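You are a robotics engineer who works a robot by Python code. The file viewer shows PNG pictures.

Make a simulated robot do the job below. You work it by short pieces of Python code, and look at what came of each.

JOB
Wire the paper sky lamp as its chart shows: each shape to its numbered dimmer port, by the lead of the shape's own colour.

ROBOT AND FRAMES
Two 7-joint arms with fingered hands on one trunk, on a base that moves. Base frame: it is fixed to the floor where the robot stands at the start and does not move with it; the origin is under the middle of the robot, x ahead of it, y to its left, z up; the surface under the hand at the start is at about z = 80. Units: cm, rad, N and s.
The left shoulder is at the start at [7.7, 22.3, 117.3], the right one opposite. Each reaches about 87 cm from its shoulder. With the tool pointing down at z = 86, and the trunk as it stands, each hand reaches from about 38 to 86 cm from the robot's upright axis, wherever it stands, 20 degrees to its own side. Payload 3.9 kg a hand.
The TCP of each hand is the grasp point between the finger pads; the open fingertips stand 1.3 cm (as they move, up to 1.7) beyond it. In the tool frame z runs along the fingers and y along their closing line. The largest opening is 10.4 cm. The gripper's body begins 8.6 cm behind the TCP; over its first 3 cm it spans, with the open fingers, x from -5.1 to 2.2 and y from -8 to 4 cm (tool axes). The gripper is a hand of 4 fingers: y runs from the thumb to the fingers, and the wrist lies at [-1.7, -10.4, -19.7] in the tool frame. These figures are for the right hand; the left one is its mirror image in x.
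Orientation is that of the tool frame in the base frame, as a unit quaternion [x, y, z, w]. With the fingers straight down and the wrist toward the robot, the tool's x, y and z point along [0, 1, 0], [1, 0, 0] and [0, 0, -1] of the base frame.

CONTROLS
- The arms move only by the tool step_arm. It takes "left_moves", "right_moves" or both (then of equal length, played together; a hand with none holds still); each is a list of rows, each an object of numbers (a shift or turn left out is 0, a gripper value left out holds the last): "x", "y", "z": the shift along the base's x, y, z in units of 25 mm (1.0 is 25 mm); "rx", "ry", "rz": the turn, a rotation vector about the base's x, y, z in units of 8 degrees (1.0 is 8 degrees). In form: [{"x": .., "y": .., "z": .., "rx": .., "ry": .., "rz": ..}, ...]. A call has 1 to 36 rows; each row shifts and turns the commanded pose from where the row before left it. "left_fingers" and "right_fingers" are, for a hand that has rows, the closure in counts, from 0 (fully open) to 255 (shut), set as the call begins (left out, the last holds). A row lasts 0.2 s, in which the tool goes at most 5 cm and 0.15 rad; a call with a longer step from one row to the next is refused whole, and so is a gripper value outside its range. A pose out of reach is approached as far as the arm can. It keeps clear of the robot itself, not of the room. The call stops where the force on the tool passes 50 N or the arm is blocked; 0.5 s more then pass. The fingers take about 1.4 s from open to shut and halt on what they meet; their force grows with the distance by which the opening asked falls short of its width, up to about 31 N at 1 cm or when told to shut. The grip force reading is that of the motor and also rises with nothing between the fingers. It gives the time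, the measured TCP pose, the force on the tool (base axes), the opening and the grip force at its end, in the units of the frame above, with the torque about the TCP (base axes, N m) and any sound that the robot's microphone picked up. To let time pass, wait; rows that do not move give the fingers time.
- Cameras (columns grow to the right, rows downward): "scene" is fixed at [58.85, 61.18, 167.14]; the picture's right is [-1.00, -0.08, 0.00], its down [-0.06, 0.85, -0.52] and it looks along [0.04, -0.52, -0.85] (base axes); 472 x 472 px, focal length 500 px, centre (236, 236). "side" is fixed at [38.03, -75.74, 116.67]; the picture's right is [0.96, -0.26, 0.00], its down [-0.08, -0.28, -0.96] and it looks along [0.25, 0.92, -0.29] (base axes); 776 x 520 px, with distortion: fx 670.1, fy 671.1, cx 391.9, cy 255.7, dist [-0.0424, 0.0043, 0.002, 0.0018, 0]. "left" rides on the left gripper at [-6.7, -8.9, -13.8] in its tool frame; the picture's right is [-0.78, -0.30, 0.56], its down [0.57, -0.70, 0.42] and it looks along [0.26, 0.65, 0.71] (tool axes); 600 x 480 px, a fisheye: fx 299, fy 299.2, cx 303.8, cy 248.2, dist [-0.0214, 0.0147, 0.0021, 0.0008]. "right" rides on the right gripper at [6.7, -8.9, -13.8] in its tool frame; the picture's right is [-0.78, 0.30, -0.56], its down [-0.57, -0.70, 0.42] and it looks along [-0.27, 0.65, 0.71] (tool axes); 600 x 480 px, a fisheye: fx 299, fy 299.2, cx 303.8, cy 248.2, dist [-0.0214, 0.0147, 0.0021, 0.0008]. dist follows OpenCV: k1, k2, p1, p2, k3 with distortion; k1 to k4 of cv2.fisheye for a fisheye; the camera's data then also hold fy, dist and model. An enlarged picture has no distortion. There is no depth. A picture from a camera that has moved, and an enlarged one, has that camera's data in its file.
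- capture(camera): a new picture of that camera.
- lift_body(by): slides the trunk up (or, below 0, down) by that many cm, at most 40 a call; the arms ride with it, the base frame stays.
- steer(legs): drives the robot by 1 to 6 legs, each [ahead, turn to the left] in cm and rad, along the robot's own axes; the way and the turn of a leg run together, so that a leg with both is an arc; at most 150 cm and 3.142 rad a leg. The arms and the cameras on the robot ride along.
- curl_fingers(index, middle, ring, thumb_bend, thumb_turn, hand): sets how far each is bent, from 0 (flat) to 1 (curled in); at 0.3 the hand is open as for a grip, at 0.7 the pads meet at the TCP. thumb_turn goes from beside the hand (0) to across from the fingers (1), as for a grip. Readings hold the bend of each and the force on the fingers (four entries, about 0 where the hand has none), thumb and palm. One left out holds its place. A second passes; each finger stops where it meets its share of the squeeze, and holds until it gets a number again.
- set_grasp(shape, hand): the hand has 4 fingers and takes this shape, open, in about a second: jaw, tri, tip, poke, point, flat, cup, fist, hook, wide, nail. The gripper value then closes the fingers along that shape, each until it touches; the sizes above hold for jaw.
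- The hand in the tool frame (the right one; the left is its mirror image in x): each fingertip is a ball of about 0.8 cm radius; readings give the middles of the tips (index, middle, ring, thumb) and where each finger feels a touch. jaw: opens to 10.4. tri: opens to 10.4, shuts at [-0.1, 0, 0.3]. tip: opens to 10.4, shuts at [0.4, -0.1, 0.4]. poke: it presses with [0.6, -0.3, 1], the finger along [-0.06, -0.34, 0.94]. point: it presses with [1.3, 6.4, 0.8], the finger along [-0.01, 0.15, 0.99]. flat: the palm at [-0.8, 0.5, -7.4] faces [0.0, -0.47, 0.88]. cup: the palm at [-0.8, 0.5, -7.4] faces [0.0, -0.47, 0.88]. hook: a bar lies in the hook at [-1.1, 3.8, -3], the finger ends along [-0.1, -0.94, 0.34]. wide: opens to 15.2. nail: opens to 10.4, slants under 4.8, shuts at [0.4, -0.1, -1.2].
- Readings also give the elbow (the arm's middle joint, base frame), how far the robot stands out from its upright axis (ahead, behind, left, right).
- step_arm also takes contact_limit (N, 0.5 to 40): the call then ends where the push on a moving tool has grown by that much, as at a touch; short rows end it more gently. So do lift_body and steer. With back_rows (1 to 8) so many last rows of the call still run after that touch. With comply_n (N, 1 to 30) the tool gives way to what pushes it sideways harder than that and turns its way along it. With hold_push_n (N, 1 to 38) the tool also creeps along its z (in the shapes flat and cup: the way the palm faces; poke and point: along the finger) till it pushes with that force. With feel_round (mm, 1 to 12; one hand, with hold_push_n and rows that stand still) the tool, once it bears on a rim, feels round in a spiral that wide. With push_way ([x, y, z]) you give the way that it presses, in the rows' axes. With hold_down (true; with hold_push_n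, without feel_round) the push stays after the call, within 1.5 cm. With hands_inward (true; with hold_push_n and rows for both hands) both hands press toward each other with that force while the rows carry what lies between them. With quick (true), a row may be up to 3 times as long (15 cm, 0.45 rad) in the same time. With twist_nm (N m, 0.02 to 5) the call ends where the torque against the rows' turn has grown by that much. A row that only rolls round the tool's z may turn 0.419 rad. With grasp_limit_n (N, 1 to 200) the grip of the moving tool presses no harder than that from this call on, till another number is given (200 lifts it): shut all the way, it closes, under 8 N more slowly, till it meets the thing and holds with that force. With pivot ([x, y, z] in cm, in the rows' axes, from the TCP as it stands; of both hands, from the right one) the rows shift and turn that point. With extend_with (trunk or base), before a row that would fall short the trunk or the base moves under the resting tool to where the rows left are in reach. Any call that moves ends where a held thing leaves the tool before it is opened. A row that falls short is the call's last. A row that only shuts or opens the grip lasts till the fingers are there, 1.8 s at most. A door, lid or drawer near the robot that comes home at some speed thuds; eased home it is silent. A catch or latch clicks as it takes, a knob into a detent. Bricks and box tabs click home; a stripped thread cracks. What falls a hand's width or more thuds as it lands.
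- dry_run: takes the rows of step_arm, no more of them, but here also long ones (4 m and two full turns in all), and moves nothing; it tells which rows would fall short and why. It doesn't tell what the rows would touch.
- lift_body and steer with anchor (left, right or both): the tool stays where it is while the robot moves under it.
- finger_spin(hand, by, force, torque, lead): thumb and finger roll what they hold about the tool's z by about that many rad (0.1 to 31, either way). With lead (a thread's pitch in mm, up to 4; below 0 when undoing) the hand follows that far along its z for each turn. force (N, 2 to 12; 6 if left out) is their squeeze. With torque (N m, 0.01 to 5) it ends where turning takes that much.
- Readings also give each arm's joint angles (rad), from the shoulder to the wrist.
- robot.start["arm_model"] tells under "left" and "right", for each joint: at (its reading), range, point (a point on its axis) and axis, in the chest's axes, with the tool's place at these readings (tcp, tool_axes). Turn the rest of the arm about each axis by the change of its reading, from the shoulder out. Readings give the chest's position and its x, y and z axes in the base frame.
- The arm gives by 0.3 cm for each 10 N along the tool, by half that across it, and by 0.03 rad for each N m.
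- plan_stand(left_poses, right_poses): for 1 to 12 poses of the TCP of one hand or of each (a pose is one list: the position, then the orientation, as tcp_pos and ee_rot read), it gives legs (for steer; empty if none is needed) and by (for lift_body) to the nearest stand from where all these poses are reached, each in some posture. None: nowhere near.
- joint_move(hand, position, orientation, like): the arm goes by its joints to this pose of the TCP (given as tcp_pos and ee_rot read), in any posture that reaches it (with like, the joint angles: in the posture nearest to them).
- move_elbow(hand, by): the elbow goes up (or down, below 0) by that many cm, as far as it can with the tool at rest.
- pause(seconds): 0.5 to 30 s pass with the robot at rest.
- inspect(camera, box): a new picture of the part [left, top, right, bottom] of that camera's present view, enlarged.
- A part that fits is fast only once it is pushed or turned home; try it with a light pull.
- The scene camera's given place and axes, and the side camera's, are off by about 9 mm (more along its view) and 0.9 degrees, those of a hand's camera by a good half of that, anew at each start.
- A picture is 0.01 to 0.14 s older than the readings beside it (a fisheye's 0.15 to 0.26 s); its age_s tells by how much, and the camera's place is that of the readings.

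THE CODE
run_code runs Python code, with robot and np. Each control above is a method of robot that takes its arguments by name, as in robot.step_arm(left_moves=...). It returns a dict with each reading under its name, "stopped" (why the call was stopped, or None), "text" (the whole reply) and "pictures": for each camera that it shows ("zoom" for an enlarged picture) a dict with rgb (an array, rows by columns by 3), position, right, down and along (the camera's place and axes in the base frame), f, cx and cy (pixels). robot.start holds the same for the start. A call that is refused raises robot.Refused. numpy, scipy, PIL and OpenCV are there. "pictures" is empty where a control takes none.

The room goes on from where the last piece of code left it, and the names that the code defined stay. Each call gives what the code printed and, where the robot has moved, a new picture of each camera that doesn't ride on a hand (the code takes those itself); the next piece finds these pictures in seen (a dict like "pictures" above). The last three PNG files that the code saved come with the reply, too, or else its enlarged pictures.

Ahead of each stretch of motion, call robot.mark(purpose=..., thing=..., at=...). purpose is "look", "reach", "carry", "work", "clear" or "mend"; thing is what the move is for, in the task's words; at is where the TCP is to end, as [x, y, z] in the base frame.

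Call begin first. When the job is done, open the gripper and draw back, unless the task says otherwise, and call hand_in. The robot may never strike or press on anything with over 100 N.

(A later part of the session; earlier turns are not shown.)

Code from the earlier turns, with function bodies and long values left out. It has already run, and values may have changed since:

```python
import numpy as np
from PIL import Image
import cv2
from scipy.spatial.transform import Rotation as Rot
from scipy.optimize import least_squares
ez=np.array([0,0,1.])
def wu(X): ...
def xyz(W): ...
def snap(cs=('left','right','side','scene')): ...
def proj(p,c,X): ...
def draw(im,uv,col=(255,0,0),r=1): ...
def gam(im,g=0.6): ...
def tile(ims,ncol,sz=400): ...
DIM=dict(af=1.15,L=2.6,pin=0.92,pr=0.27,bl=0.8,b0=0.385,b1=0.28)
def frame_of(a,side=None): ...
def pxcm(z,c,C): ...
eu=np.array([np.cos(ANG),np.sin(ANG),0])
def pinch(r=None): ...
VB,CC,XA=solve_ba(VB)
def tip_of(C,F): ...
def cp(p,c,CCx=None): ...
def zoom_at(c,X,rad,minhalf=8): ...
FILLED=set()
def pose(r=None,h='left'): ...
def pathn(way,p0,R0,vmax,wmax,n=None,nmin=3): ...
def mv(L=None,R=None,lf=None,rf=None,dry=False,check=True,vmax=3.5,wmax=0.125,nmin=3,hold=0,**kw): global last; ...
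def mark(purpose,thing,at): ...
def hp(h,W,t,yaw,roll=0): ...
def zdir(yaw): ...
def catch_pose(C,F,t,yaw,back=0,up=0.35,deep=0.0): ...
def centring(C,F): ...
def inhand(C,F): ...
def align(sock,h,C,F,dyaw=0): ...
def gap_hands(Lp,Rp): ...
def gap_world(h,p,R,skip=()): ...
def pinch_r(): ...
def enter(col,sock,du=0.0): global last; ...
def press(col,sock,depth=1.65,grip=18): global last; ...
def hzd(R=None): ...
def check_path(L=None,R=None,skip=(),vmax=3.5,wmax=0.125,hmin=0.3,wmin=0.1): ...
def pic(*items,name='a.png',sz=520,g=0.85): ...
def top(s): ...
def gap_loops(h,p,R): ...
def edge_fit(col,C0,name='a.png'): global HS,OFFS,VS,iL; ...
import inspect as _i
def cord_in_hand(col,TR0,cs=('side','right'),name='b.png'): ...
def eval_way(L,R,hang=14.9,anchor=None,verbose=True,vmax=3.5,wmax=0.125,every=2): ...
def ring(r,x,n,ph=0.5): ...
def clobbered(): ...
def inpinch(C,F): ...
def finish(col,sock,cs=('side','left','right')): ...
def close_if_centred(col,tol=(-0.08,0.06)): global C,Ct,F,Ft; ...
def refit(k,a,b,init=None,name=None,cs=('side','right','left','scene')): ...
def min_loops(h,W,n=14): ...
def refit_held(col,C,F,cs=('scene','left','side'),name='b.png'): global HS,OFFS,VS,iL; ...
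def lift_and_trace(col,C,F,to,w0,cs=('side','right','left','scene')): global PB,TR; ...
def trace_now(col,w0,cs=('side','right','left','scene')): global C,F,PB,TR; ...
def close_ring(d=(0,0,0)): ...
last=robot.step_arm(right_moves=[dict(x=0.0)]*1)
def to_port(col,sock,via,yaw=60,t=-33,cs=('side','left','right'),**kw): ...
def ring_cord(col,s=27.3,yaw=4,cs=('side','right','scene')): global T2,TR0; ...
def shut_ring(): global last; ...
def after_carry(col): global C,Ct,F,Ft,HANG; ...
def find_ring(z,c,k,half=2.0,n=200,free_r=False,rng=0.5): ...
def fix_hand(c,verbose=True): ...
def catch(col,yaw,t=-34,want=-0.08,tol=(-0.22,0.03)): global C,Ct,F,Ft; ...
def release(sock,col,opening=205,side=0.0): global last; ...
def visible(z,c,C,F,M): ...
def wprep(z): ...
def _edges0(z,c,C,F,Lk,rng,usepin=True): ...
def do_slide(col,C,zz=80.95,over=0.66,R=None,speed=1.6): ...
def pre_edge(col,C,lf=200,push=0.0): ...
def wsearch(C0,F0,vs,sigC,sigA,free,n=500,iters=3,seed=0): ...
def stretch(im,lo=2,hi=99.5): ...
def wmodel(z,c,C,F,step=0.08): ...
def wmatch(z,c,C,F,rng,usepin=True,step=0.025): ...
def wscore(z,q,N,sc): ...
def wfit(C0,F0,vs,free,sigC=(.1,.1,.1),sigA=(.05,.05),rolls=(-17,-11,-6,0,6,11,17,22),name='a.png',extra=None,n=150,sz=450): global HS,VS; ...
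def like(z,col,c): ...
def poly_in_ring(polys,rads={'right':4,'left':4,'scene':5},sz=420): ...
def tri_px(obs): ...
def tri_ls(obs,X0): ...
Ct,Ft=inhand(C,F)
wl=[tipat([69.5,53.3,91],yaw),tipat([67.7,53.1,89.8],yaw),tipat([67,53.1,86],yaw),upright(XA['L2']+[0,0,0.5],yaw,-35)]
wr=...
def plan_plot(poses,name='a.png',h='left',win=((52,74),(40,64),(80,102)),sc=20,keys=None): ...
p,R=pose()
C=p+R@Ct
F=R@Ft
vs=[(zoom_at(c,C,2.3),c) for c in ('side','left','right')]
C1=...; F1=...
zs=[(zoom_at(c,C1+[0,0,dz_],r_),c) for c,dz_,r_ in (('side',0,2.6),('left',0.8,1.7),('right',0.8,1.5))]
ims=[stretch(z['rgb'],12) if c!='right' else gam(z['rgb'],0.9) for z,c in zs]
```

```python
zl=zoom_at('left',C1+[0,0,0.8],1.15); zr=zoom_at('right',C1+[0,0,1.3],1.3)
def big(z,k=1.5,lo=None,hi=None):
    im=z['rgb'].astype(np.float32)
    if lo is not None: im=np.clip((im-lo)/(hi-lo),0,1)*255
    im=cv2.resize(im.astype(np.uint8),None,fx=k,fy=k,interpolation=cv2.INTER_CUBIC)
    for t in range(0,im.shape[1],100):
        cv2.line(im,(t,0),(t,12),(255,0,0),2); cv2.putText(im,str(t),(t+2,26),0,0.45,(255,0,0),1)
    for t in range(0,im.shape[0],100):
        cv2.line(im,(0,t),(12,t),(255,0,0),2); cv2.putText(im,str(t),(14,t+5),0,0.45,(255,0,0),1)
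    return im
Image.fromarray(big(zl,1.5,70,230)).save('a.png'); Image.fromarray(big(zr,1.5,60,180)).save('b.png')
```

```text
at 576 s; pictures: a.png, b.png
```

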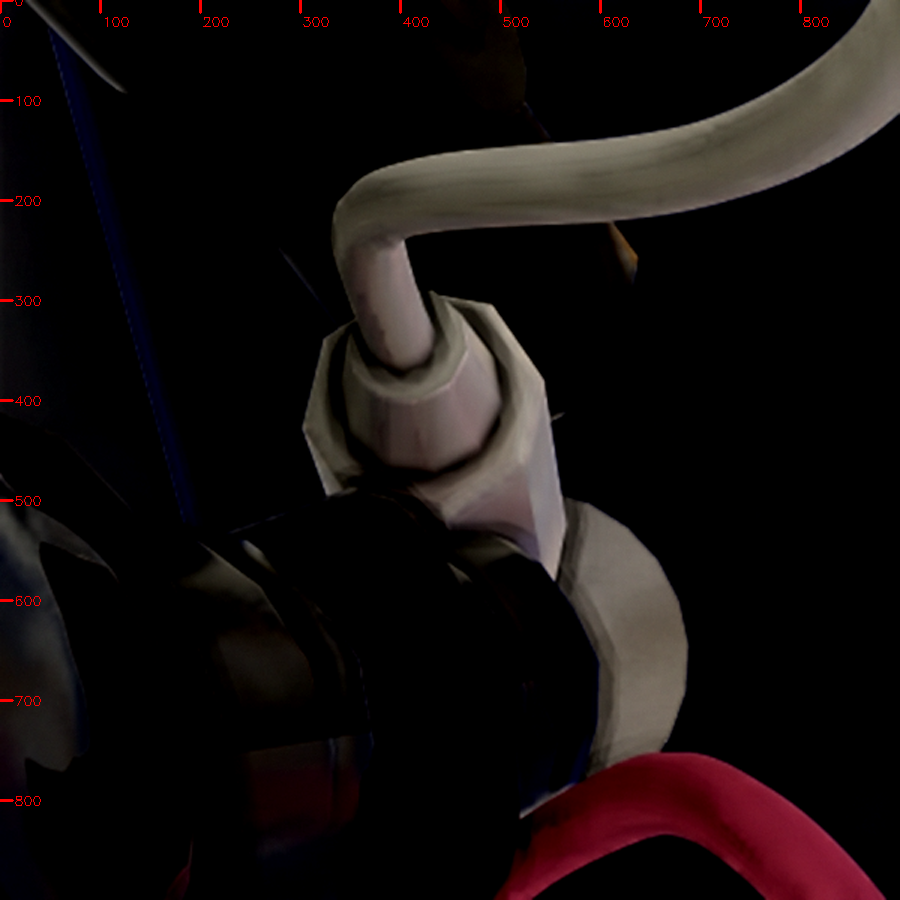

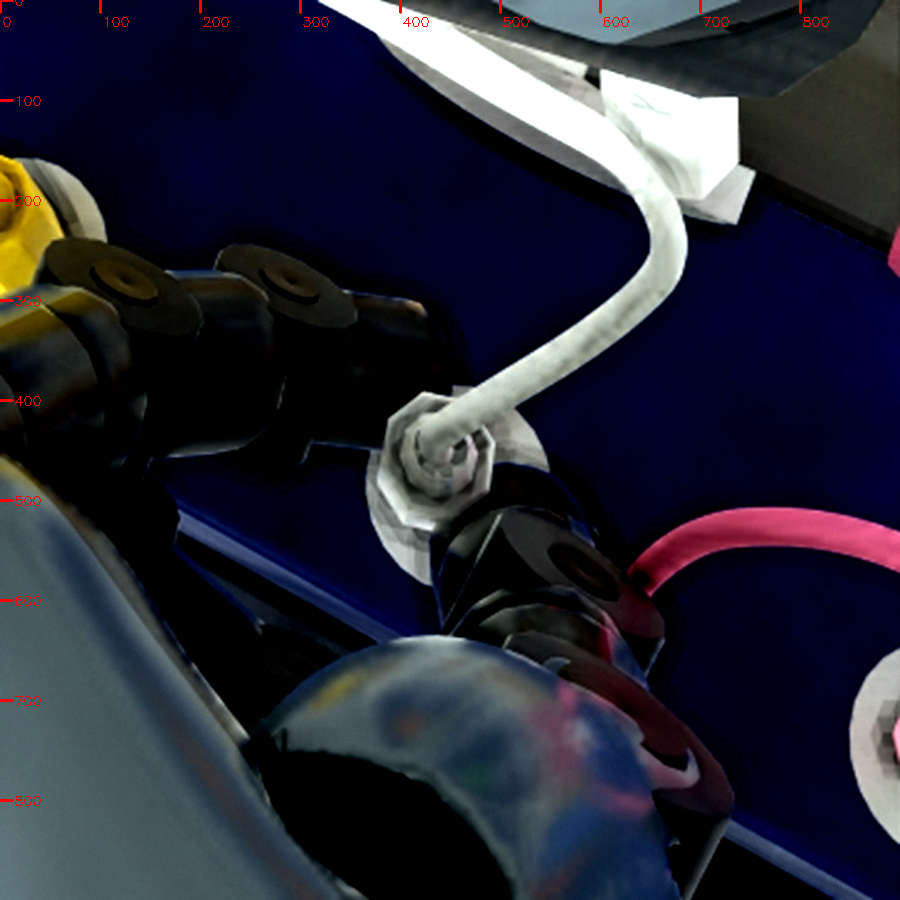

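```python
def click_fit(C0,F0,obs,sigoff):
    """obs: (z,c,kind,uv); kind: 'tv' top vertex, 'bv' bottom vertex, 'bt' boot top centre, 'bb' body top centre"""
    h=DIM['L']/2; rc=DIM['af']/2/np.cos(np.pi/8); TV,BV=ring(rc,-h,8),ring(rc,h,8); cams=sorted(set(o[1] for o in obs))
    def un(v): return C0+v[:3],F0@Rot.from_rotvec(v[3:6]).as_matrix(),{c:v[6+3*i:9+3*i] for i,c in enumerate(cams)}
    def res(v):
        C,F,O=un(v); r=[v[:3]/0.5,v[3:6]/0.4]+[O[c]/sigoff[c] for c in cams]
        for z,c,k,uv in obs:
            M={'tv':TV,'bv':BV,'bt':np.array([[-h-DIM['bl'],0,0]]),'bb':np.array([[-h,0,0]])}[k]
            d=(proj(z,c,C+O[c]+M@F.T)-uv)/pxcm(z,c,C); r.append(d[np.linalg.norm(d,axis=1).argmin()]/(0.02 if k[1]=='v' else 0.03))
        return np.concatenate(r)
    best=min((least_squares(res,np.r_[0,0,0,r0,0,0,np.zeros(3*len(cams))],loss='soft_l1') for r0 in (-0.3,0,0.3)),key=lambda s:s.cost)
    C,F,O=un(best.x); print('cost %.1f'%best.cost,wu(C).round(2),wu(F[:,0]).round(3),{c:wu(o).round(2) for c,o in O.items()}); print(np.round(res(best.x)[6+3*len(cams):].reshape(-1,2),1).tolist()); return C,F,O
k=1/1.5; zsd=zs[0][0]; S=lambda x,y:np.array([128+x*520/600,y*519/600])
obs=[(zl,'left','tv',np.array(p_)*k) for p_ in ((492,304),(545,380),(528,462),(303,428),(324,338))]+[(zl,'left','bv',np.array(p_)*k) for p_ in ((566,520),(556,580))]+[(zl,'left','bt',np.array((403,343))*k),(zl,'left','bb',np.array((423,397))*k)]
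obs+=[(zr,'right','bb',np.array((435,461))*k),(zr,'right','bt',np.array((443,452))*k)]
obs+=[(zsd,'side','tv',S(370,172)),(zsd,'side','bv',S(369,440)),(zsd,'side','bv',S(335,458))]
C2,F2,O=click_fit(C1,frame_of(-ez,F1[:,1]),obs,{'left':0.1,'right':0.1,'side':0.03})
vs=[(zoom_at(c,C2,2.3),c) for c in ('side','left','right')]
C3,F3=wfit(C2,F2,vs,{'left':0.14,'right':0.14},rolls=(0,),name='b.png',n=0,extra=XA['L2']+np.c_[np.cos(np.arange(24)*np.pi/12),np.sin(np.arange(24)*np.pi/12),np.zeros(24)]*1.05)
print(np.round(inpinch(C3,F3),2), [wu(o).round(2) for o in OFFS]); centring(C3,F3); print(wu(tip_of(C2,F2)-XA['L2']),wu(tip_of(C3,F3)-XA['L2']))
```

```text
cost 11.7 [66.31 53.21 85.53] [ 0.046  0.127 -0.991] {'left': array([ 0.03, -0.01, -0.02]), 'right': array([-0.02,  0.01, -0.  ]), 'side': array([-0.,  0.,  0.])}
[[0.1, -0.8], [-0.0, -1.3], [-0.2, 1.0], [0.1, -0.3], [-0.1, -0.2], [0.1, -1.0], [-1.3, 4.4], [1.4, 1.2], [0.2, 0.7], [0.7, -0.8], [-0.6, 0.7], [-0.6, -1.7], [-0.3, 0.4], [1.8, 0.6]]
   rolls [(0, 1.58)]
plug [66.326 53.201 85.546] axis [ 0.041  0.108 -0.993] [('side', 58, 0.004, 0.0), ('left', 39, 0.004, 0.02), ('right', 31, 0.004, 0.01)]
[-0.32  0.05  0.14] [array([0., 0., 0.]), array([-0.  , -0.02,  0.  ]), array([-0.  ,  0.01,  0.01])]
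   plug from pinch: outward -0.32, toward index 0.07, down 0.15; skew 7.3 tilt 58.7 | bias [ 0.23 -0.28 -0.04]
[-0.114  0.387  0.316] [-0.108  0.33   0.329]
at 576 s; pictures: b.png
```

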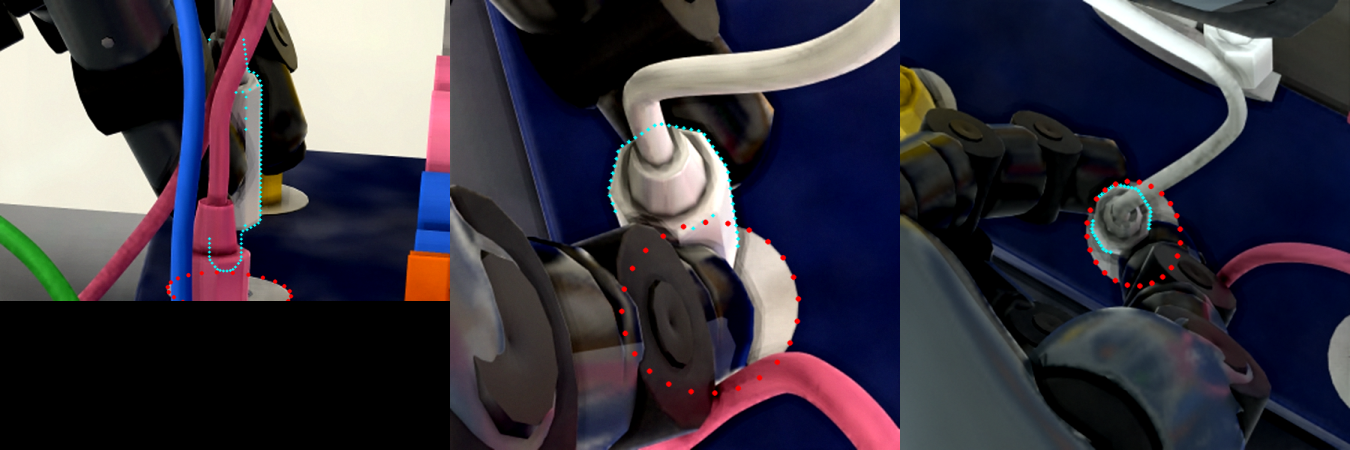

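```python
C,F=C3,F3; Ct,Ft=inhand(C,F)
print(gap_world('left',*align('L2',-0.92,C,F)))
enter('white','L2')
def wlook(sock,cs=('side','left','right'),free={'left':0.14,'right':0.14},n=90,sigA=(.03,.03),sigC=(.06,.06,.08)):
    global C,F,Ct,Ft
    snap(); nl,nr=fix_hand('left',False),fix_hand('right',False); p,R=pose(); C,F=p+R@Ct,R@Ft
    vs=[(zoom_at(c,C,2.3),c) for c in cs]; vs=[v for v in vs if v[0] is not None]; C0=C.copy()
    ex=None if sock is None else XA[sock]+np.c_[np.cos(np.arange(24)*np.pi/12),np.sin(np.arange(24)*np.pi/12),np.zeros(24)]*(1.05 if sock[0]=='L' else 0.4)
    C,F=wfit(C,F,vs,free,sigC=sigC,sigA=sigA,rolls=(-6,0,6),name='b.png',n=n,extra=ex); Ct,Ft=inhand(C,F)
    print('   fixes',nl,nr,'moved',wu(C-C0).round(2),'pinch',np.round(inpinch(C,F),2)); centring(C,F)
    if sock: print('   tip - socket',wu(tip_of(C,F)-XA[sock]).round(2))
wlook('L2'); print(last['left_mean force'],last.get('right_wrist_force'))
```

```text
[(0.53, 'L1', 'index1'), (0.55, 'lamp', 'index3'), (0.71, 'L1', 'index2')]
t 577.4 stopped None
   L [66.03 53.16 85.36] F [0.1 0.1 1.8] w 0.78 grip 13.5 ff [13.3, 0.0, 0.0, 0.0, 13.1, 0.0] touch [[-0.46, 0.38, 0.34], None, None, [0.1, -0.64, 0.19]] q [ 0.93  0.51 -1.21  1.11  0.51 -1.04  2.31] elb [ 21.  47. 113.]
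   rolls [(-6, 1.6), (0, 1.66), (6, 1.67)]
   search 2.18 [66.51 52.98 85.17] [ 0.   -0.04 -1.  ] [('side', 90, 0.63, [0.03, 0.03]), ('left', 62, 0.81, [0.01, 0.01]), ('right', 51, 0.88, [-0.04, 0.11])]
plug [66.516 53.036 85.113] axis [ 0.006  0.008 -1.   ] [('side', 71, 0.005, 0.01), ('left', 48, 0.009, 0.03), ('right', 44, 0.009, 0.05)]
   fixes 4 5 moved [0.05 0.13 0.06] pinch [-0.32  0.02  0.08]
   plug from pinch: outward -0.31, toward index -0.00, down 0.07; skew 8.0 tilt 59.0 | bias [ 0.29 -0.09 -0.04]
   tip - socket [ 0.   -0.06 -0.12]
[0.14, 0.04, 1.75] [-0.7, 0.8, 0.5]
at 577 s; pictures: scene, side, b.png
```

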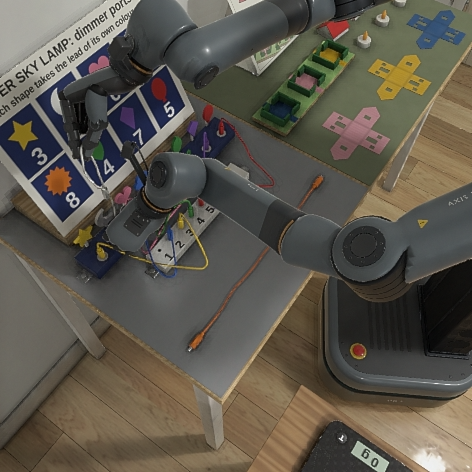

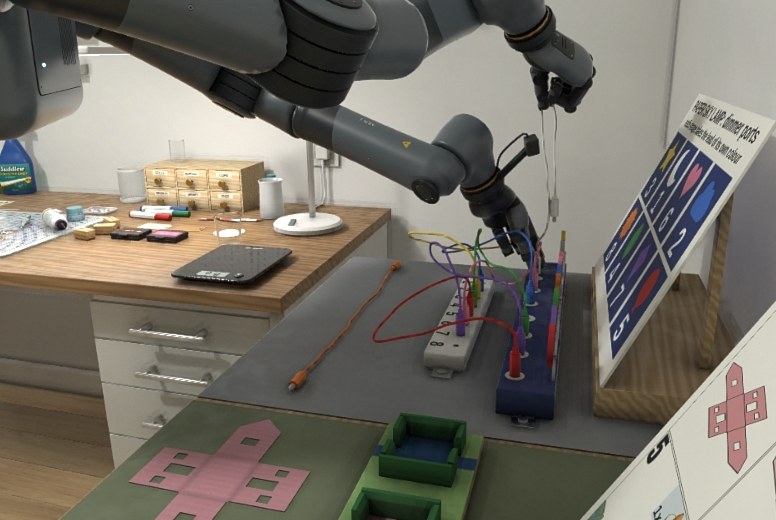

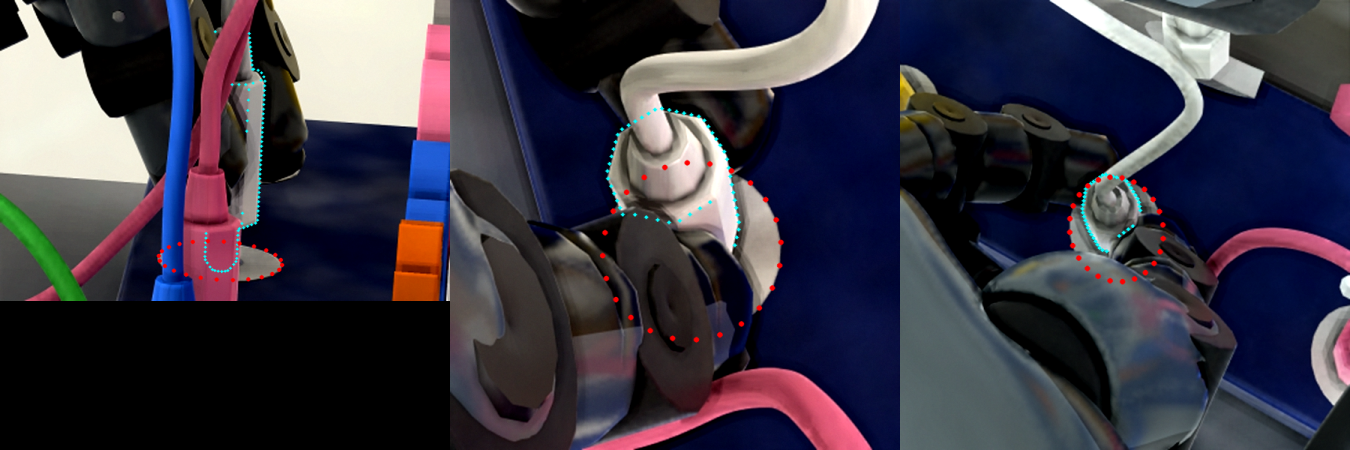

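```python
ok=press('white','L2',depth=1.65); print('snap',ok, last['text'][:300])
print(last.get('left_mean force'),last.get('right_mean force'),last.get('right_wrist_force'))
wlook('L2',sigC=(.06,.06,.3),n=150)
```

```text
t 579.0 stopped None
   L [66.11 53.26 84.42] F [ 0.6 -0.3 11.2] w 0.63 grip 17.5 ff [18.7, 0.1, 0.0, 0.0, 18.3, 0.0] touch [[-0.47, 0.34, 0.25], None, None, [0.14, -0.63, 0.13]] q [ 0.94  0.5  -1.24  1.08  0.52 -1.01  2.33] elb [ 22.  47. 112.]
   > heard: snap
snap True time_s: 579.0
left_tcp_pos: [83.94, 12.69, 84.42]
left_ee_rot: [0.222, 0.938, -0.169, 0.206]
left_wrist_force: [0.2, -0.9, 11.5]
left_mean force: [0.35, -0.6, 11.15]
left_wrist_torque: [-0.06, 0.0, 0.0]
left_gripper_width: 0.63
left_grip_force: 17.5
left_shape: tip
left_bend: [0.71, 1.0, 1.0, 0.67, 
[0.35, -0.6, 11.15] [0.05, 0.1, -0.49] [0.3, 0.7, 0.5]
   rolls [(-6, 1.6), (0, 1.66), (6, 1.86)]
   search 2.15 [66.55 53.1  83.98] [-0.03 -0.03 -1.  ] [('side', 101, 0.57, [-0.03, -0.03]), ('left', 65, 0.81, [-0.04, 0.01]), ('right', 52, 0.87, [0.06, 0.06])]
plug [66.511 53.095 84.   ] axis [-0.009  0.01  -1.   ] [('side', 68, 0.019, 0.01), ('left', 47, 0.012, 0.04), ('right', 47, 0.014, 0.03)]
   fixes 2 4 moved [-0.09 -0.04 -0.18] pinch [-0.39  0.06  0.3 ]
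   plug from pinch: outward -0.36, toward index 0.05, down 0.32; skew 7.7 tilt 57.9 | bias [ 0.24 -0.16  0.04]
   tip - socket [-0.03  0.01 -1.23]
at 579 s; pictures: scene, side, b.png
```

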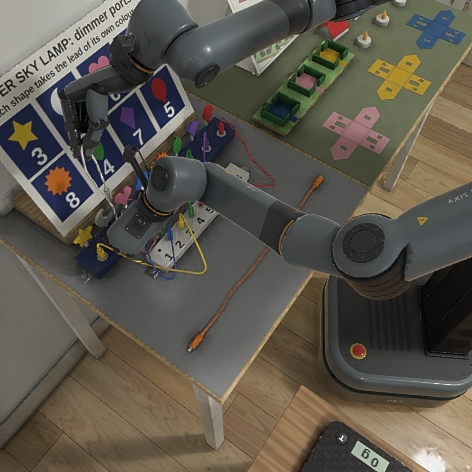

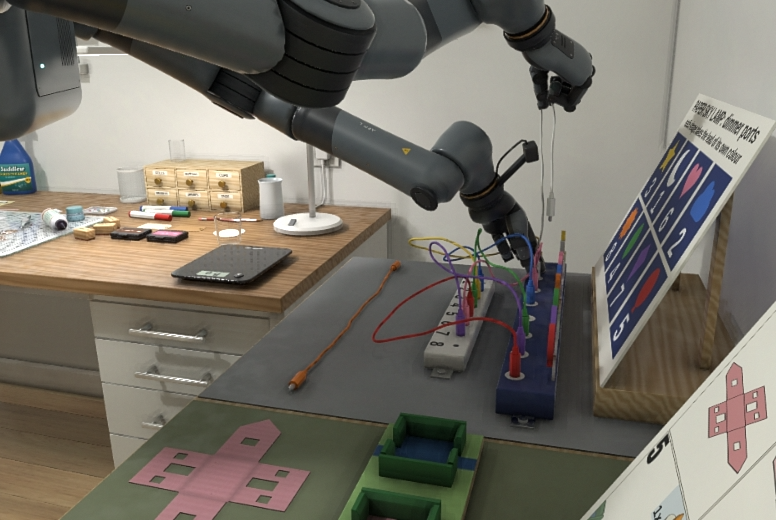

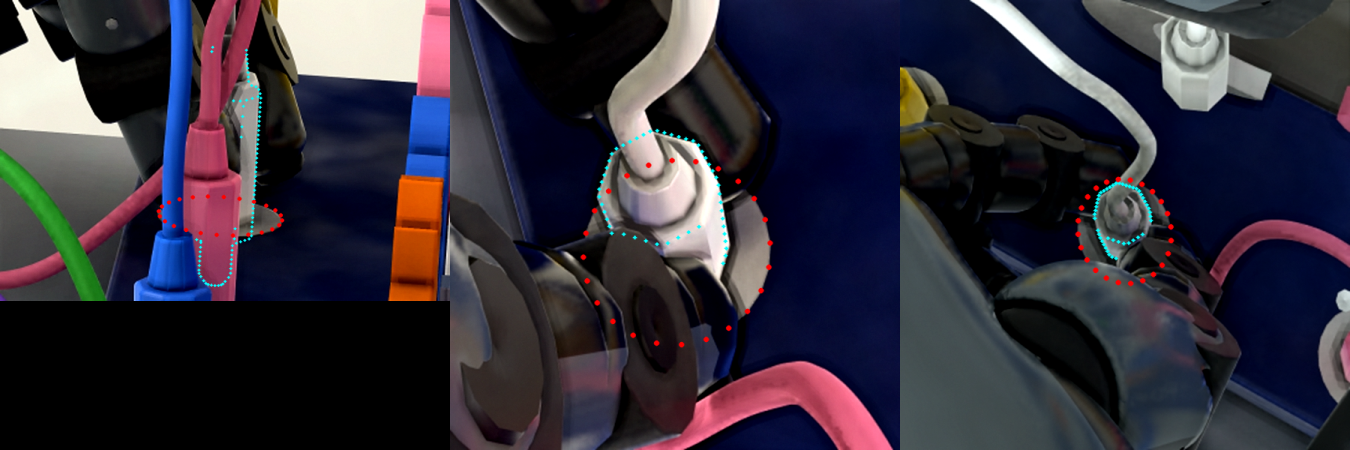

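```python
FILLED.add('L2')
X=xyz([62,53,88]); pic(('side',X,7),('scene',X,9),('right',X,8),name='a.png',sz=600,g=0.7)
pic(('left',xyz([63,53,87]),8),name='b.png',sz=700,g=0.7)
```

```text
at 579 s; pictures: a.png, b.png
```

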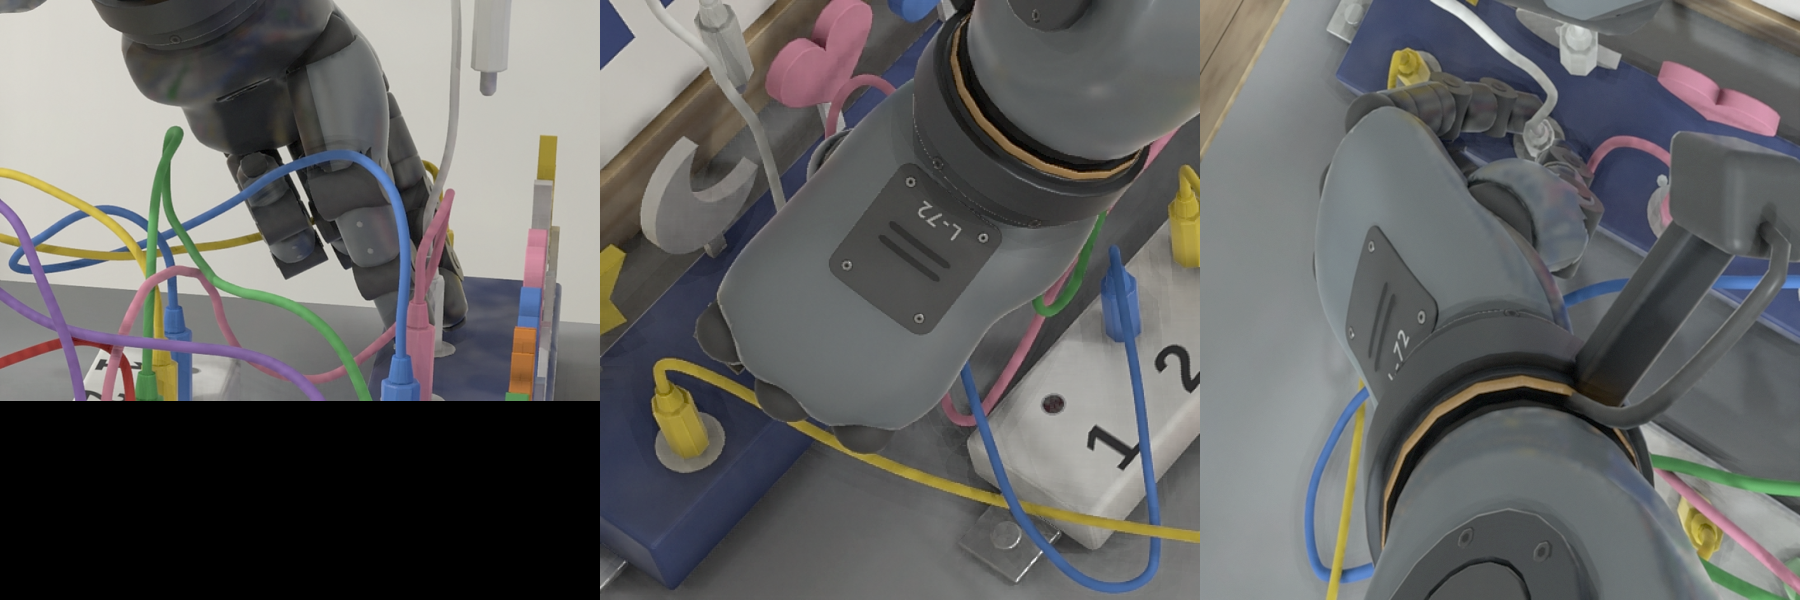

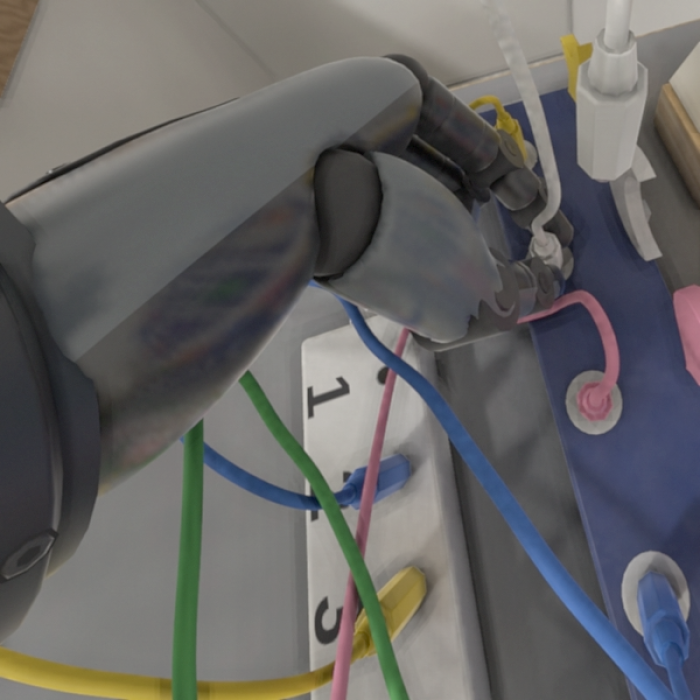

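```python
print(wu(pinch_r()), wu(pinch()))
for ringW in ([57.5,62.5,104.6],[56.8,62,104.2],[58.5,63,104.6]):
  for t in (20,26,32):
    r_=hp('right',ringW,t,25); Be=xyz(ringW)+xyz([1.3,-3.3,-14.8])
    print(ringW,t,'strand %.1f'%np.linalg.norm(top('L2')-xyz(ringW)),[(y,gap_hands(catch_pose(Be,frame_of(-ez,eu),-34,y,up=0.45),r_[:2])[:3],gap_loops('left',*catch_pose(Be,frame_of(-ez,eu),-34,y,up=0.45))[0][:3]) for y in (50,65,80)])
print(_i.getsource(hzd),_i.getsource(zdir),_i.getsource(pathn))
```

```text
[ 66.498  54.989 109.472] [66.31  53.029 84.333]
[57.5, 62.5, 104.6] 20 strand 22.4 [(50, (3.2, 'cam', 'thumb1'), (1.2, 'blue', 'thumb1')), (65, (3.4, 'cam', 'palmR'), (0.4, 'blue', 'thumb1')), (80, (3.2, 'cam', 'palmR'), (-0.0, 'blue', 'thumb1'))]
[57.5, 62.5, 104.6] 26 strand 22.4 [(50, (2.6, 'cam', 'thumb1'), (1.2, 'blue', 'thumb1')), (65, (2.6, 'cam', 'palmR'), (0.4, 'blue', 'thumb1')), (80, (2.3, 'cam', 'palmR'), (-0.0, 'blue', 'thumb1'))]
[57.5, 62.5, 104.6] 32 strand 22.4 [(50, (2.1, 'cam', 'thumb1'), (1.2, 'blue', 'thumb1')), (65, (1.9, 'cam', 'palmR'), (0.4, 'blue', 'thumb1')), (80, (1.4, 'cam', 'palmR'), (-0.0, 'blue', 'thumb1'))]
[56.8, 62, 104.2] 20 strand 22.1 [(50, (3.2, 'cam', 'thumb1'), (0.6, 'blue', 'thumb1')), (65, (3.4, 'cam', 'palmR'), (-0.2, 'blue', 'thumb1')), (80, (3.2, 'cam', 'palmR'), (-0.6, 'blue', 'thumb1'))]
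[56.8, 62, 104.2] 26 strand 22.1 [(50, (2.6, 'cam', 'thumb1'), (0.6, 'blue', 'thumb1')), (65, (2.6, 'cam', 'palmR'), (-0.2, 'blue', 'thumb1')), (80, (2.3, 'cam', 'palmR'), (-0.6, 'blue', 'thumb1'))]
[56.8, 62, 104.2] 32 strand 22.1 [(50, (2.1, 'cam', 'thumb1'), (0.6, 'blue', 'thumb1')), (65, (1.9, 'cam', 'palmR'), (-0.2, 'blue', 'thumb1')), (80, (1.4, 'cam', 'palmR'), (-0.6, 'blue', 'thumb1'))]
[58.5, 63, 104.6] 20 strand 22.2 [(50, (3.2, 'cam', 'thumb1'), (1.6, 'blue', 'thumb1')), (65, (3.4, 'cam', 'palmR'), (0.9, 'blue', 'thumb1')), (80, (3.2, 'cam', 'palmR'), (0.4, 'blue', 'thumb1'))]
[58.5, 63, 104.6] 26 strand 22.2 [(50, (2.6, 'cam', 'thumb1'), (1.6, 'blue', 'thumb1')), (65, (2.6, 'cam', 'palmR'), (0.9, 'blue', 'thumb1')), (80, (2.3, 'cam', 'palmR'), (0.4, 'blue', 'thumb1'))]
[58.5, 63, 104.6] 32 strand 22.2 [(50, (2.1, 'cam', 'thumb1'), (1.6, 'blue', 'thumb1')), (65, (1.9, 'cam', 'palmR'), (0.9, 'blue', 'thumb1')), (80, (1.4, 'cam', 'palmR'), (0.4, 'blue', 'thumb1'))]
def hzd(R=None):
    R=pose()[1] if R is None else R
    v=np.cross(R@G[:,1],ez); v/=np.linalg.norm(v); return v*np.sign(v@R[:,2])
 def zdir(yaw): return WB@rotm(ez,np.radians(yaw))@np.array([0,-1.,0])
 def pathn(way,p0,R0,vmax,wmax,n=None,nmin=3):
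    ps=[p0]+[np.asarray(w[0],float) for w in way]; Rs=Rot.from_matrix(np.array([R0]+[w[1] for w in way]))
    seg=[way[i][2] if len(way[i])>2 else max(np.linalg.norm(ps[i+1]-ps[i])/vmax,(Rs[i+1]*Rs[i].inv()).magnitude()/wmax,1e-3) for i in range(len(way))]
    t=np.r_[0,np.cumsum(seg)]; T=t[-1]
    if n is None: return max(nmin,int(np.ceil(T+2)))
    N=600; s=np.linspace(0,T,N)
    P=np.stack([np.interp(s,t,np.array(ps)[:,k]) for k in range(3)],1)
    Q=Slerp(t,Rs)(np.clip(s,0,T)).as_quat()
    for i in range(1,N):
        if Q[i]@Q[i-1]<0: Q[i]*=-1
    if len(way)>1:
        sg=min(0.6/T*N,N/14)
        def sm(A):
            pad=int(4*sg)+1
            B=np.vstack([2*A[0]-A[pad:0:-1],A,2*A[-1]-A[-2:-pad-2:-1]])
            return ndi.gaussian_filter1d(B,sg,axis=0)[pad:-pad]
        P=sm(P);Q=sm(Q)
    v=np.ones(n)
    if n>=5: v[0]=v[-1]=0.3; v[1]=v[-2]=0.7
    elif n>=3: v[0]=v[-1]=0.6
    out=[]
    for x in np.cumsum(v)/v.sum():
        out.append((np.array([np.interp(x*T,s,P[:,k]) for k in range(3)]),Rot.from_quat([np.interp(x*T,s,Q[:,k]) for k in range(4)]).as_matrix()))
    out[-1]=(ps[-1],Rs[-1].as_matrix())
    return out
at 579 s; pictures: none, as the robot has not moved
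```

```python
p,R=pose(); m=wu(pinch()); print(m)
ringW=[58.3,63,104.5]; Be=xyz(ringW)+xyz([1.3,-3.3,-14.8]); yawc=58
pre=catch_pose(Be,frame_of(-ez,eu),-34,yawc,back=3.5,up=0.6)
wl=[(p+xyz([-0.7,0,3.2]),R,2.5),(p+xyz([-2.6,0.2,8]),R,2.5),hp('left',m+[-7,1.5,12],-34,72)+(2.5,),hp('left',m+[-11.5,5.5,12],-34,64)+(2.5,),hp('left',[54.4,61.2,92.8],-34,yawc)+(2.5,),pre+(2,)]
wr=[hp('right',[66.8,55.6,108.9],43,25)+(2.5,),hp('right',[67,57.5,108.4],42,25)+(2.5,),hp('right',[66.6,60.3,107.7],38,25)+(2.5,),hp('right',[65.3,63.2,106.3],33,25)+(2.5,),hp('right',[61.5,63.6,105.3],28,25)+(2.5,),hp('right',ringW,26,25)+(2,)]
o=eval_way(wl,wr,hang=14.8,anchor='L2',every=1); check_path(L=wl,R=wr,skip=('L2',)); mv(L=wl,R=wr,dry=True)
```

```text
[66.31  53.029 84.333]
0 [66.5 53.1 86.4] [ 66.5  55.1 109.4] strand 23.1 hands 5.3 | B-L 3.4 palmI | strand-L 2.7 palmI | B-loop (1.9, 'pink') | L (-1.4, 'blue', 'palmM') R 14.9
1 [66.5 53.1 86.4] [ 66.6  55.2 109.3] strand 23.0 hands 4.5 | B-L 3.6 thumb1 | strand-L 2.8 palmI | B-loop (2.1, 'pink') | L (-1.6, 'yellow', 'palmM') R 14.8
2 [66.5 53.1 86.4] [ 66.7  55.5 109.1] strand 22.8 hands 3.5 | B-L 3.6 thumb1 | strand-L 2.9 thumb1 | B-loop (2.4, 'pink') | L (-1.5, 'yellow', 'palmR') R 14.7
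3 [66.5 53.1 86.4] [ 66.8  56.  108.9] strand 22.7 hands 2.9 | B-L 3.1 index2 | strand-L 2.4 thumb2 | B-loop (2.7, 'pink') | L (-1.3, 'blue', 'thumb1') R 14.7
4 [66.5 53.1 86.4] [ 66.9  56.7 108.7] strand 22.6 hands 2.9 | B-L 2.3 index3 | strand-L 1.8 index3 | B-loop (3.2, 'pink') | L (-0.9, 'blue', 'thumb2') R 14.7
5 [66.5 53.1 86.4] [ 66.9  57.5 108.5] strand 22.5 hands 2.7 | B-L 2.7 index3 | strand-L 1.6 index3 | B-loop (2.9, 'yellow') | L (-0.6, 'blue', 'ring2') R 14.8
6 [66.5 53.1 86.4] [ 66.8  58.5 108.3] strand 22.5 hands 2.9 | B-L 4.2 index3 | strand-L 3.0 index3 | B-loop (2.4, 'yellow') | L (-0.5, 'blue', 'thumb3') R 14.9
7 [66.5 53.1 86.4] [ 66.7  59.5 108. ] strand 22.5 hands 3.1 | B-L 5.9 index3 | strand-L 4.7 index3 | B-loop (2.2, 'yellow') | L (0.5, 'blue', 'thumb3') R 15.1
8 [66.5 53.1 86.4] [ 66.4  60.6 107.6] strand 22.5 hands 3.8 | B-L 7.4 index3 | strand-L 6.4 index3 | B-loop (2.1, 'yellow') | L (1.8, 'blue', 'thumb3') R 15.1
9 [66.5 53.1 86.4] [ 65.9  61.7 107.1] strand 22.4 hands 4.6 | B-L 8.5 index3 | strand-L 7.9 index3 | B-loop (2.2, 'yellow') | L (2.1, 'blue', 'thumb3') R 14.9
10 [66.5 53.1 86.4] [ 65.3  62.8 106.6] strand 22.4 hands 5.4 | B-L 9.4 index3 | strand-L 9.2 index3 | B-loop (2.6, 'yellow') | L (2.3, 'blue', 'thumb3') R 14.8
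11 [66.5 53.1 86.4] [ 64.2  63.3 106.2] strand 22.3 hands 5.7 | B-L 9.0 index3 | strand-L 9.6 index3 | B-loop (3.0, 'yellow') | L (2.4, 'blue', 'thumb3') R 14.6
12 [66.5 53.1 86.4] [ 62.8  63.5 105.8] strand 22.3 hands 5.9 | B-L 7.7 index3 | strand-L 9.5 index3 | B-loop (3.5, 'yellow') | L (2.8, 'blue', 'thumb3') R 14.3
13 [66.5 53.1 86.4] [ 61.3  63.5 105.4] strand 22.3 hands 5.6 | B-L 6.1 index3 | strand-L 9.3 index3 | B-loop (4.4, 'yellow') | L (3.4, 'blue', 'thumb3') R 13.8
14 [66.5 53.1 86.4] [ 59.8  63.3 105. ] strand 22.2 hands 4.2 | B-L 3.9 index3 | strand-L 8.1 palmI | B-loop (5.1, 'yellow') | L (3.7, 'blue', 'thumb2') R 13.1
15 [66.5 53.1 86.4] [ 58.7  63.1 104.7] strand 22.3 hands 3.0 | B-L 2.3 index3 | strand-L 7.2 palmI | B-loop (5.1, 'pink') | L (3.2, 'blue', 'thumb1') R 12.6
16 [66.5 53.1 86.4] [ 58.2  63.  104.6] strand 22.3 hands 2.6 | B-L 1.7 index3 | strand-L 6.8 palmI | B-loop (5.0, 'pink') | L (3.1, 'blue', 'thumb1') R 12.5
   gaps: hands (2.6, 'cam', 'thumb1', 33) {'left': (0.53, 'lamp', 'index3', 0), 'right': (13.35, 'chart', 'ring1', 11)} of 34
17 rows; right hand would fall short: row 9, 10, 11, 12 (row 9: the arm is stretched; short by 0.5 cm and 0.017 rad; no clear posture reaches the last pose from here; it does with the base 10.0 cm ahead and 0.0 to the left; with extend_with the robot looks for a place from which the rows are in reach)
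at 579 s; pictures: scene, side
```

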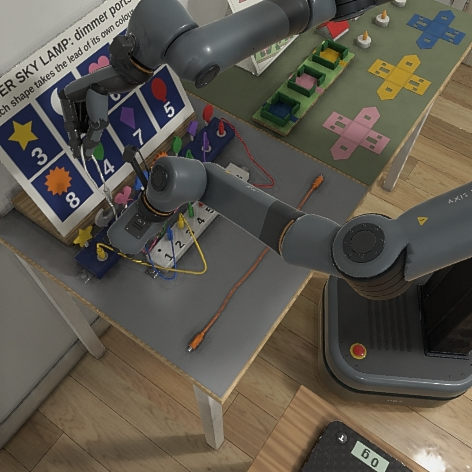

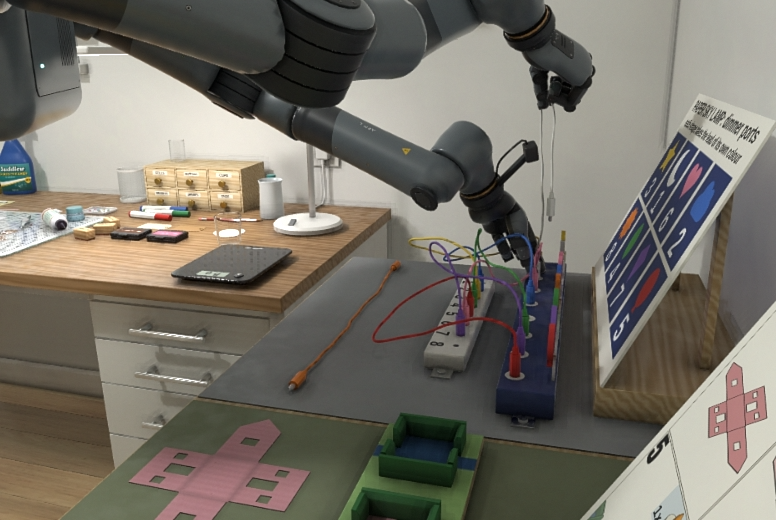

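```python
wr=[hp('right',[66.8,55.6,108.9],43,25)+(2.5,),hp('right',[66.9,57.3,108.5],41,25)+(2.5,),hp('right',[65.9,59.8,107.9],35,25)+(2.5,),hp('right',[64.0,62.3,106.7],29,25)+(2.5,),hp('right',[61,63.2,105.4],26,25)+(2.5,),hp('right',ringW,26,25)+(2,)]
o=eval_way(wl,wr,hang=14.8,anchor='L2',every=1); check_path(L=wl,R=wr,skip=('L2',)); mv(L=wl,R=wr,dry=True)
```

```text
0 [66.5 53.1 86.4] [ 66.5  55.1 109.4] strand 23.1 hands 5.3 | B-L 3.4 palmI | strand-L 2.7 palmI | B-loop (1.9, 'pink') | L (-1.4, 'blue', 'palmM') R 14.9
1 [66.5 53.1 86.4] [ 66.6  55.2 109.3] strand 23.0 hands 4.5 | B-L 3.6 thumb1 | strand-L 2.8 palmI | B-loop (2.1, 'pink') | L (-1.6, 'yellow', 'palmM') R 14.8
2 [66.5 53.1 86.4] [ 66.7  55.5 109.1] strand 22.8 hands 3.5 | B-L 3.6 thumb1 | strand-L 2.9 thumb1 | B-loop (2.4, 'pink') | L (-1.5, 'yellow', 'palmR') R 14.8
3 [66.5 53.1 86.4] [ 66.8  56.  108.9] strand 22.7 hands 2.9 | B-L 3.1 index2 | strand-L 2.4 thumb2 | B-loop (2.7, 'pink') | L (-1.3, 'blue', 'thumb1') R 14.7
4 [66.5 53.1 86.4] [ 66.8  56.6 108.8] strand 22.6 hands 2.8 | B-L 2.3 index3 | strand-L 1.8 index3 | B-loop (3.1, 'pink') | L (-0.9, 'blue', 'thumb2') R 14.8
5 [66.5 53.1 86.4] [ 66.8  57.3 108.6] strand 22.6 hands 2.7 | B-L 2.5 index3 | strand-L 1.6 index3 | B-loop (2.9, 'yellow') | L (-0.6, 'blue', 'ring2') R 14.9
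6 [66.5 53.1 86.4] [ 66.5  58.2 108.4] strand 22.6 hands 2.9 | B-L 3.8 index3 | strand-L 2.9 index3 | B-loop (2.4, 'yellow') | L (-0.5, 'blue', 'thumb3') R 15.0
7 [66.5 53.1 86.4] [ 66.1  59.1 108.2] strand 22.6 hands 3.1 | B-L 5.3 index3 | strand-L 4.6 index3 | B-loop (1.9, 'yellow') | L (0.5, 'blue', 'thumb3') R 15.0
8 [66.5 53.1 86.4] [ 65.6  60.1 107.9] strand 22.6 hands 3.8 | B-L 6.5 index3 | strand-L 6.1 index3 | B-loop (1.5, 'yellow') | L (1.8, 'blue', 'thumb3') R 15.1
9 [66.5 53.1 86.4] [ 64.9  61.  107.4] strand 22.5 hands 4.3 | B-L 7.5 index3 | strand-L 7.4 index3 | B-loop (1.6, 'yellow') | L (2.1, 'blue', 'thumb3') R 15.0
10 [66.5 53.1 86.4] [ 64.2  61.9 107. ] strand 22.5 hands 4.9 | B-L 8.1 index3 | strand-L 8.7 index3 | B-loop (2.0, 'yellow') | L (2.3, 'blue', 'thumb3') R 14.9
11 [66.5 53.1 86.4] [ 63.2  62.5 106.5] strand 22.4 hands 5.3 | B-L 7.9 index3 | strand-L 9.1 index3 | B-loop (2.7, 'yellow') | L (2.4, 'blue', 'thumb3') R 14.6
12 [66.5 53.1 86.4] [ 62.   62.9 106. ] strand 22.3 hands 5.5 | B-L 6.9 index3 | strand-L 9.2 index3 | B-loop (3.5, 'yellow') | L (2.8, 'blue', 'thumb3') R 14.2
13 [66.5 53.1 86.4] [ 60.8  63.1 105.5] strand 22.3 hands 5.4 | B-L 5.6 index3 | strand-L 9.2 index3 | B-loop (4.4, 'yellow') | L (3.4, 'blue', 'thumb3') R 13.6
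14 [66.5 53.1 86.4] [ 59.6  63.1 105. ] strand 22.3 hands 4.0 | B-L 3.7 index3 | strand-L 8.0 palmI | B-loop (5.0, 'pink') | L (3.7, 'blue', 'thumb2') R 13.0
15 [66.5 53.1 86.4] [ 58.6  63.1 104.7] strand 22.3 hands 3.0 | B-L 2.2 index3 | strand-L 7.1 palmI | B-loop (5.0, 'pink') | L (3.2, 'blue', 'thumb1') R 12.6
16 [66.5 53.1 86.4] [ 58.2  63.  104.6] strand 22.3 hands 2.6 | B-L 1.7 index3 | strand-L 6.8 palmI | B-loop (5.0, 'pink') | L (3.1, 'blue', 'thumb1') R 12.5
   gaps: hands (2.6, 'cam', 'thumb1', 33) {'left': (0.53, 'lamp', 'index3', 0), 'right': (13.53, 'chart', 'ring1', 10)} of 34
17 rows; right hand would fall short: row 10, 11, 12 (row 10: the arm is stretched; short by 1.1 cm and 0.035 rad; no clear posture reaches the last pose from here; it does with the base 10.0 cm ahead and 0.0 to the left; with extend_with the robot looks for a place from which the rows are in reach)
at 579 s; pictures: scene, side
```

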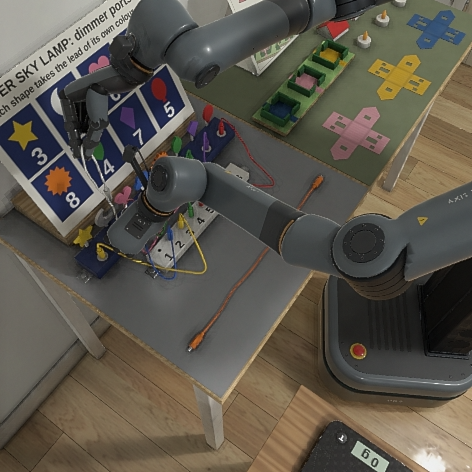

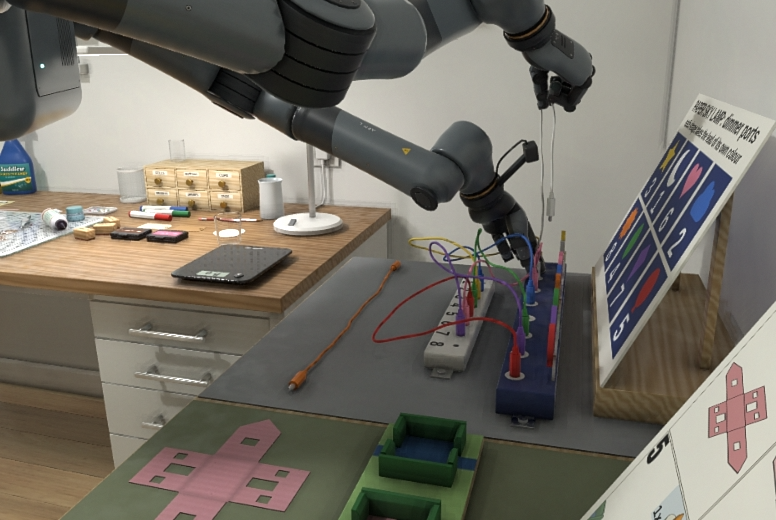

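```python
ringW=[57.8,62.7,104.5]; Be=xyz(ringW)+xyz([1.3,-3.3,-14.8]); yawc=58
pre=catch_pose(Be,frame_of(-ez,eu),-34,yawc,back=3.5,up=0.6)
wl=[(p+xyz([-0.7,0,3.2]),R,2.5),(p+xyz([-2.6,0.2,8]),R,2.5),hp('left',m+[-7,1.5,12],-34,72)+(2.5,),hp('left',m+[-11.5,5.5,12],-34,64)+(2.5,),hp('left',[54.0,60.9,92.8],-34,yawc)+(2.5,),pre+(2,)]
wr=[hp('right',[66.8,55.6,108.9],43,25)+(2.5,),hp('right',[66.9,57.3,108.5],44,25)+(2.5,),hp('right',[65.9,59.8,107.9],44,25)+(2.5,),hp('right',[64.0,62.3,106.7],42,25)+(2.5,),hp('right',[60.7,63.0,105.4],35,25)+(2.5,),hp('right',ringW,29,25)+(2,)]
o=eval_way(wl,wr,hang=14.8,anchor='L2',every=2); check_path(L=wl,R=wr,skip=('L2',)); ok=mv(L=wl,R=wr,dry=True)
```

```text
0 [66.5 53.1 86.4] [ 66.5  55.1 109.4] strand 23.1 hands 5.3 | B-L 3.4 palmI | strand-L 2.7 palmI | B-loop (1.9, 'pink') | L (-1.4, 'blue', 'palmM') R 14.9
2 [66.5 53.1 86.4] [ 66.7  55.5 109.1] strand 22.8 hands 3.5 | B-L 3.6 thumb1 | strand-L 2.9 thumb1 | B-loop (2.4, 'pink') | L (-1.5, 'yellow', 'palmR') R 14.7
4 [66.5 53.1 86.4] [ 66.8  56.6 108.8] strand 22.6 hands 2.8 | B-L 2.3 index3 | strand-L 1.8 index3 | B-loop (3.1, 'pink') | L (-0.9, 'blue', 'thumb2') R 14.6
6 [66.5 53.1 86.4] [ 66.5  58.2 108.4] strand 22.6 hands 2.6 | B-L 3.8 index3 | strand-L 2.9 index3 | B-loop (2.3, 'yellow') | L (-0.5, 'blue', 'thumb3') R 14.6
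8 [66.5 53.1 86.4] [ 65.6  60.1 107.9] strand 22.6 hands 3.2 | B-L 6.5 index3 | strand-L 6.1 index3 | B-loop (1.6, 'yellow') | L (1.8, 'blue', 'thumb3') R 14.4
10 [66.5 53.1 86.4] [ 64.1  61.9 107. ] strand 22.5 hands 4.9 | B-L 8.0 index3 | strand-L 8.7 index3 | B-loop (2.3, 'yellow') | L (2.3, 'blue', 'thumb3') R 13.9
12 [66.5 53.1 86.4] [ 61.8  62.8 106. ] strand 22.3 hands 5.6 | B-L 6.9 index3 | strand-L 9.3 index3 | B-loop (3.8, 'yellow') | L (2.6, 'blue', 'thumb3') R 13.4
14 [66.5 53.1 86.4] [ 59.1  62.9 105. ] strand 22.3 hands 3.8 | B-L 3.6 index3 | strand-L 8.0 palmI | B-loop (4.9, 'pink') | L (3.5, 'blue', 'thumb2') R 12.7
16 [66.5 53.1 86.4] [ 57.8  62.8 104.6] strand 22.4 hands 2.4 | B-L 1.6 index3 | strand-L 6.8 palmI | B-loop (4.9, 'pink') | L (2.9, 'blue', 'thumb1') R 12.3
   gaps: hands (2.3, 'cam', 'thumb1', 11) {'left': (0.53, 'lamp', 'index3', 0), 'right': (13.43, 'chart', 'ring1', 10)} of 34
17 rows; right hand would fall short: row 15 (row 15: the arm would meet the robot's body; short by 1.4 cm and 0.052 rad; the last pose is in reach with the trunk moved by -5.0 cm; with extend_with the robot looks for a place from which the rows are in reach)
at 579 s; pictures: scene, side
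```

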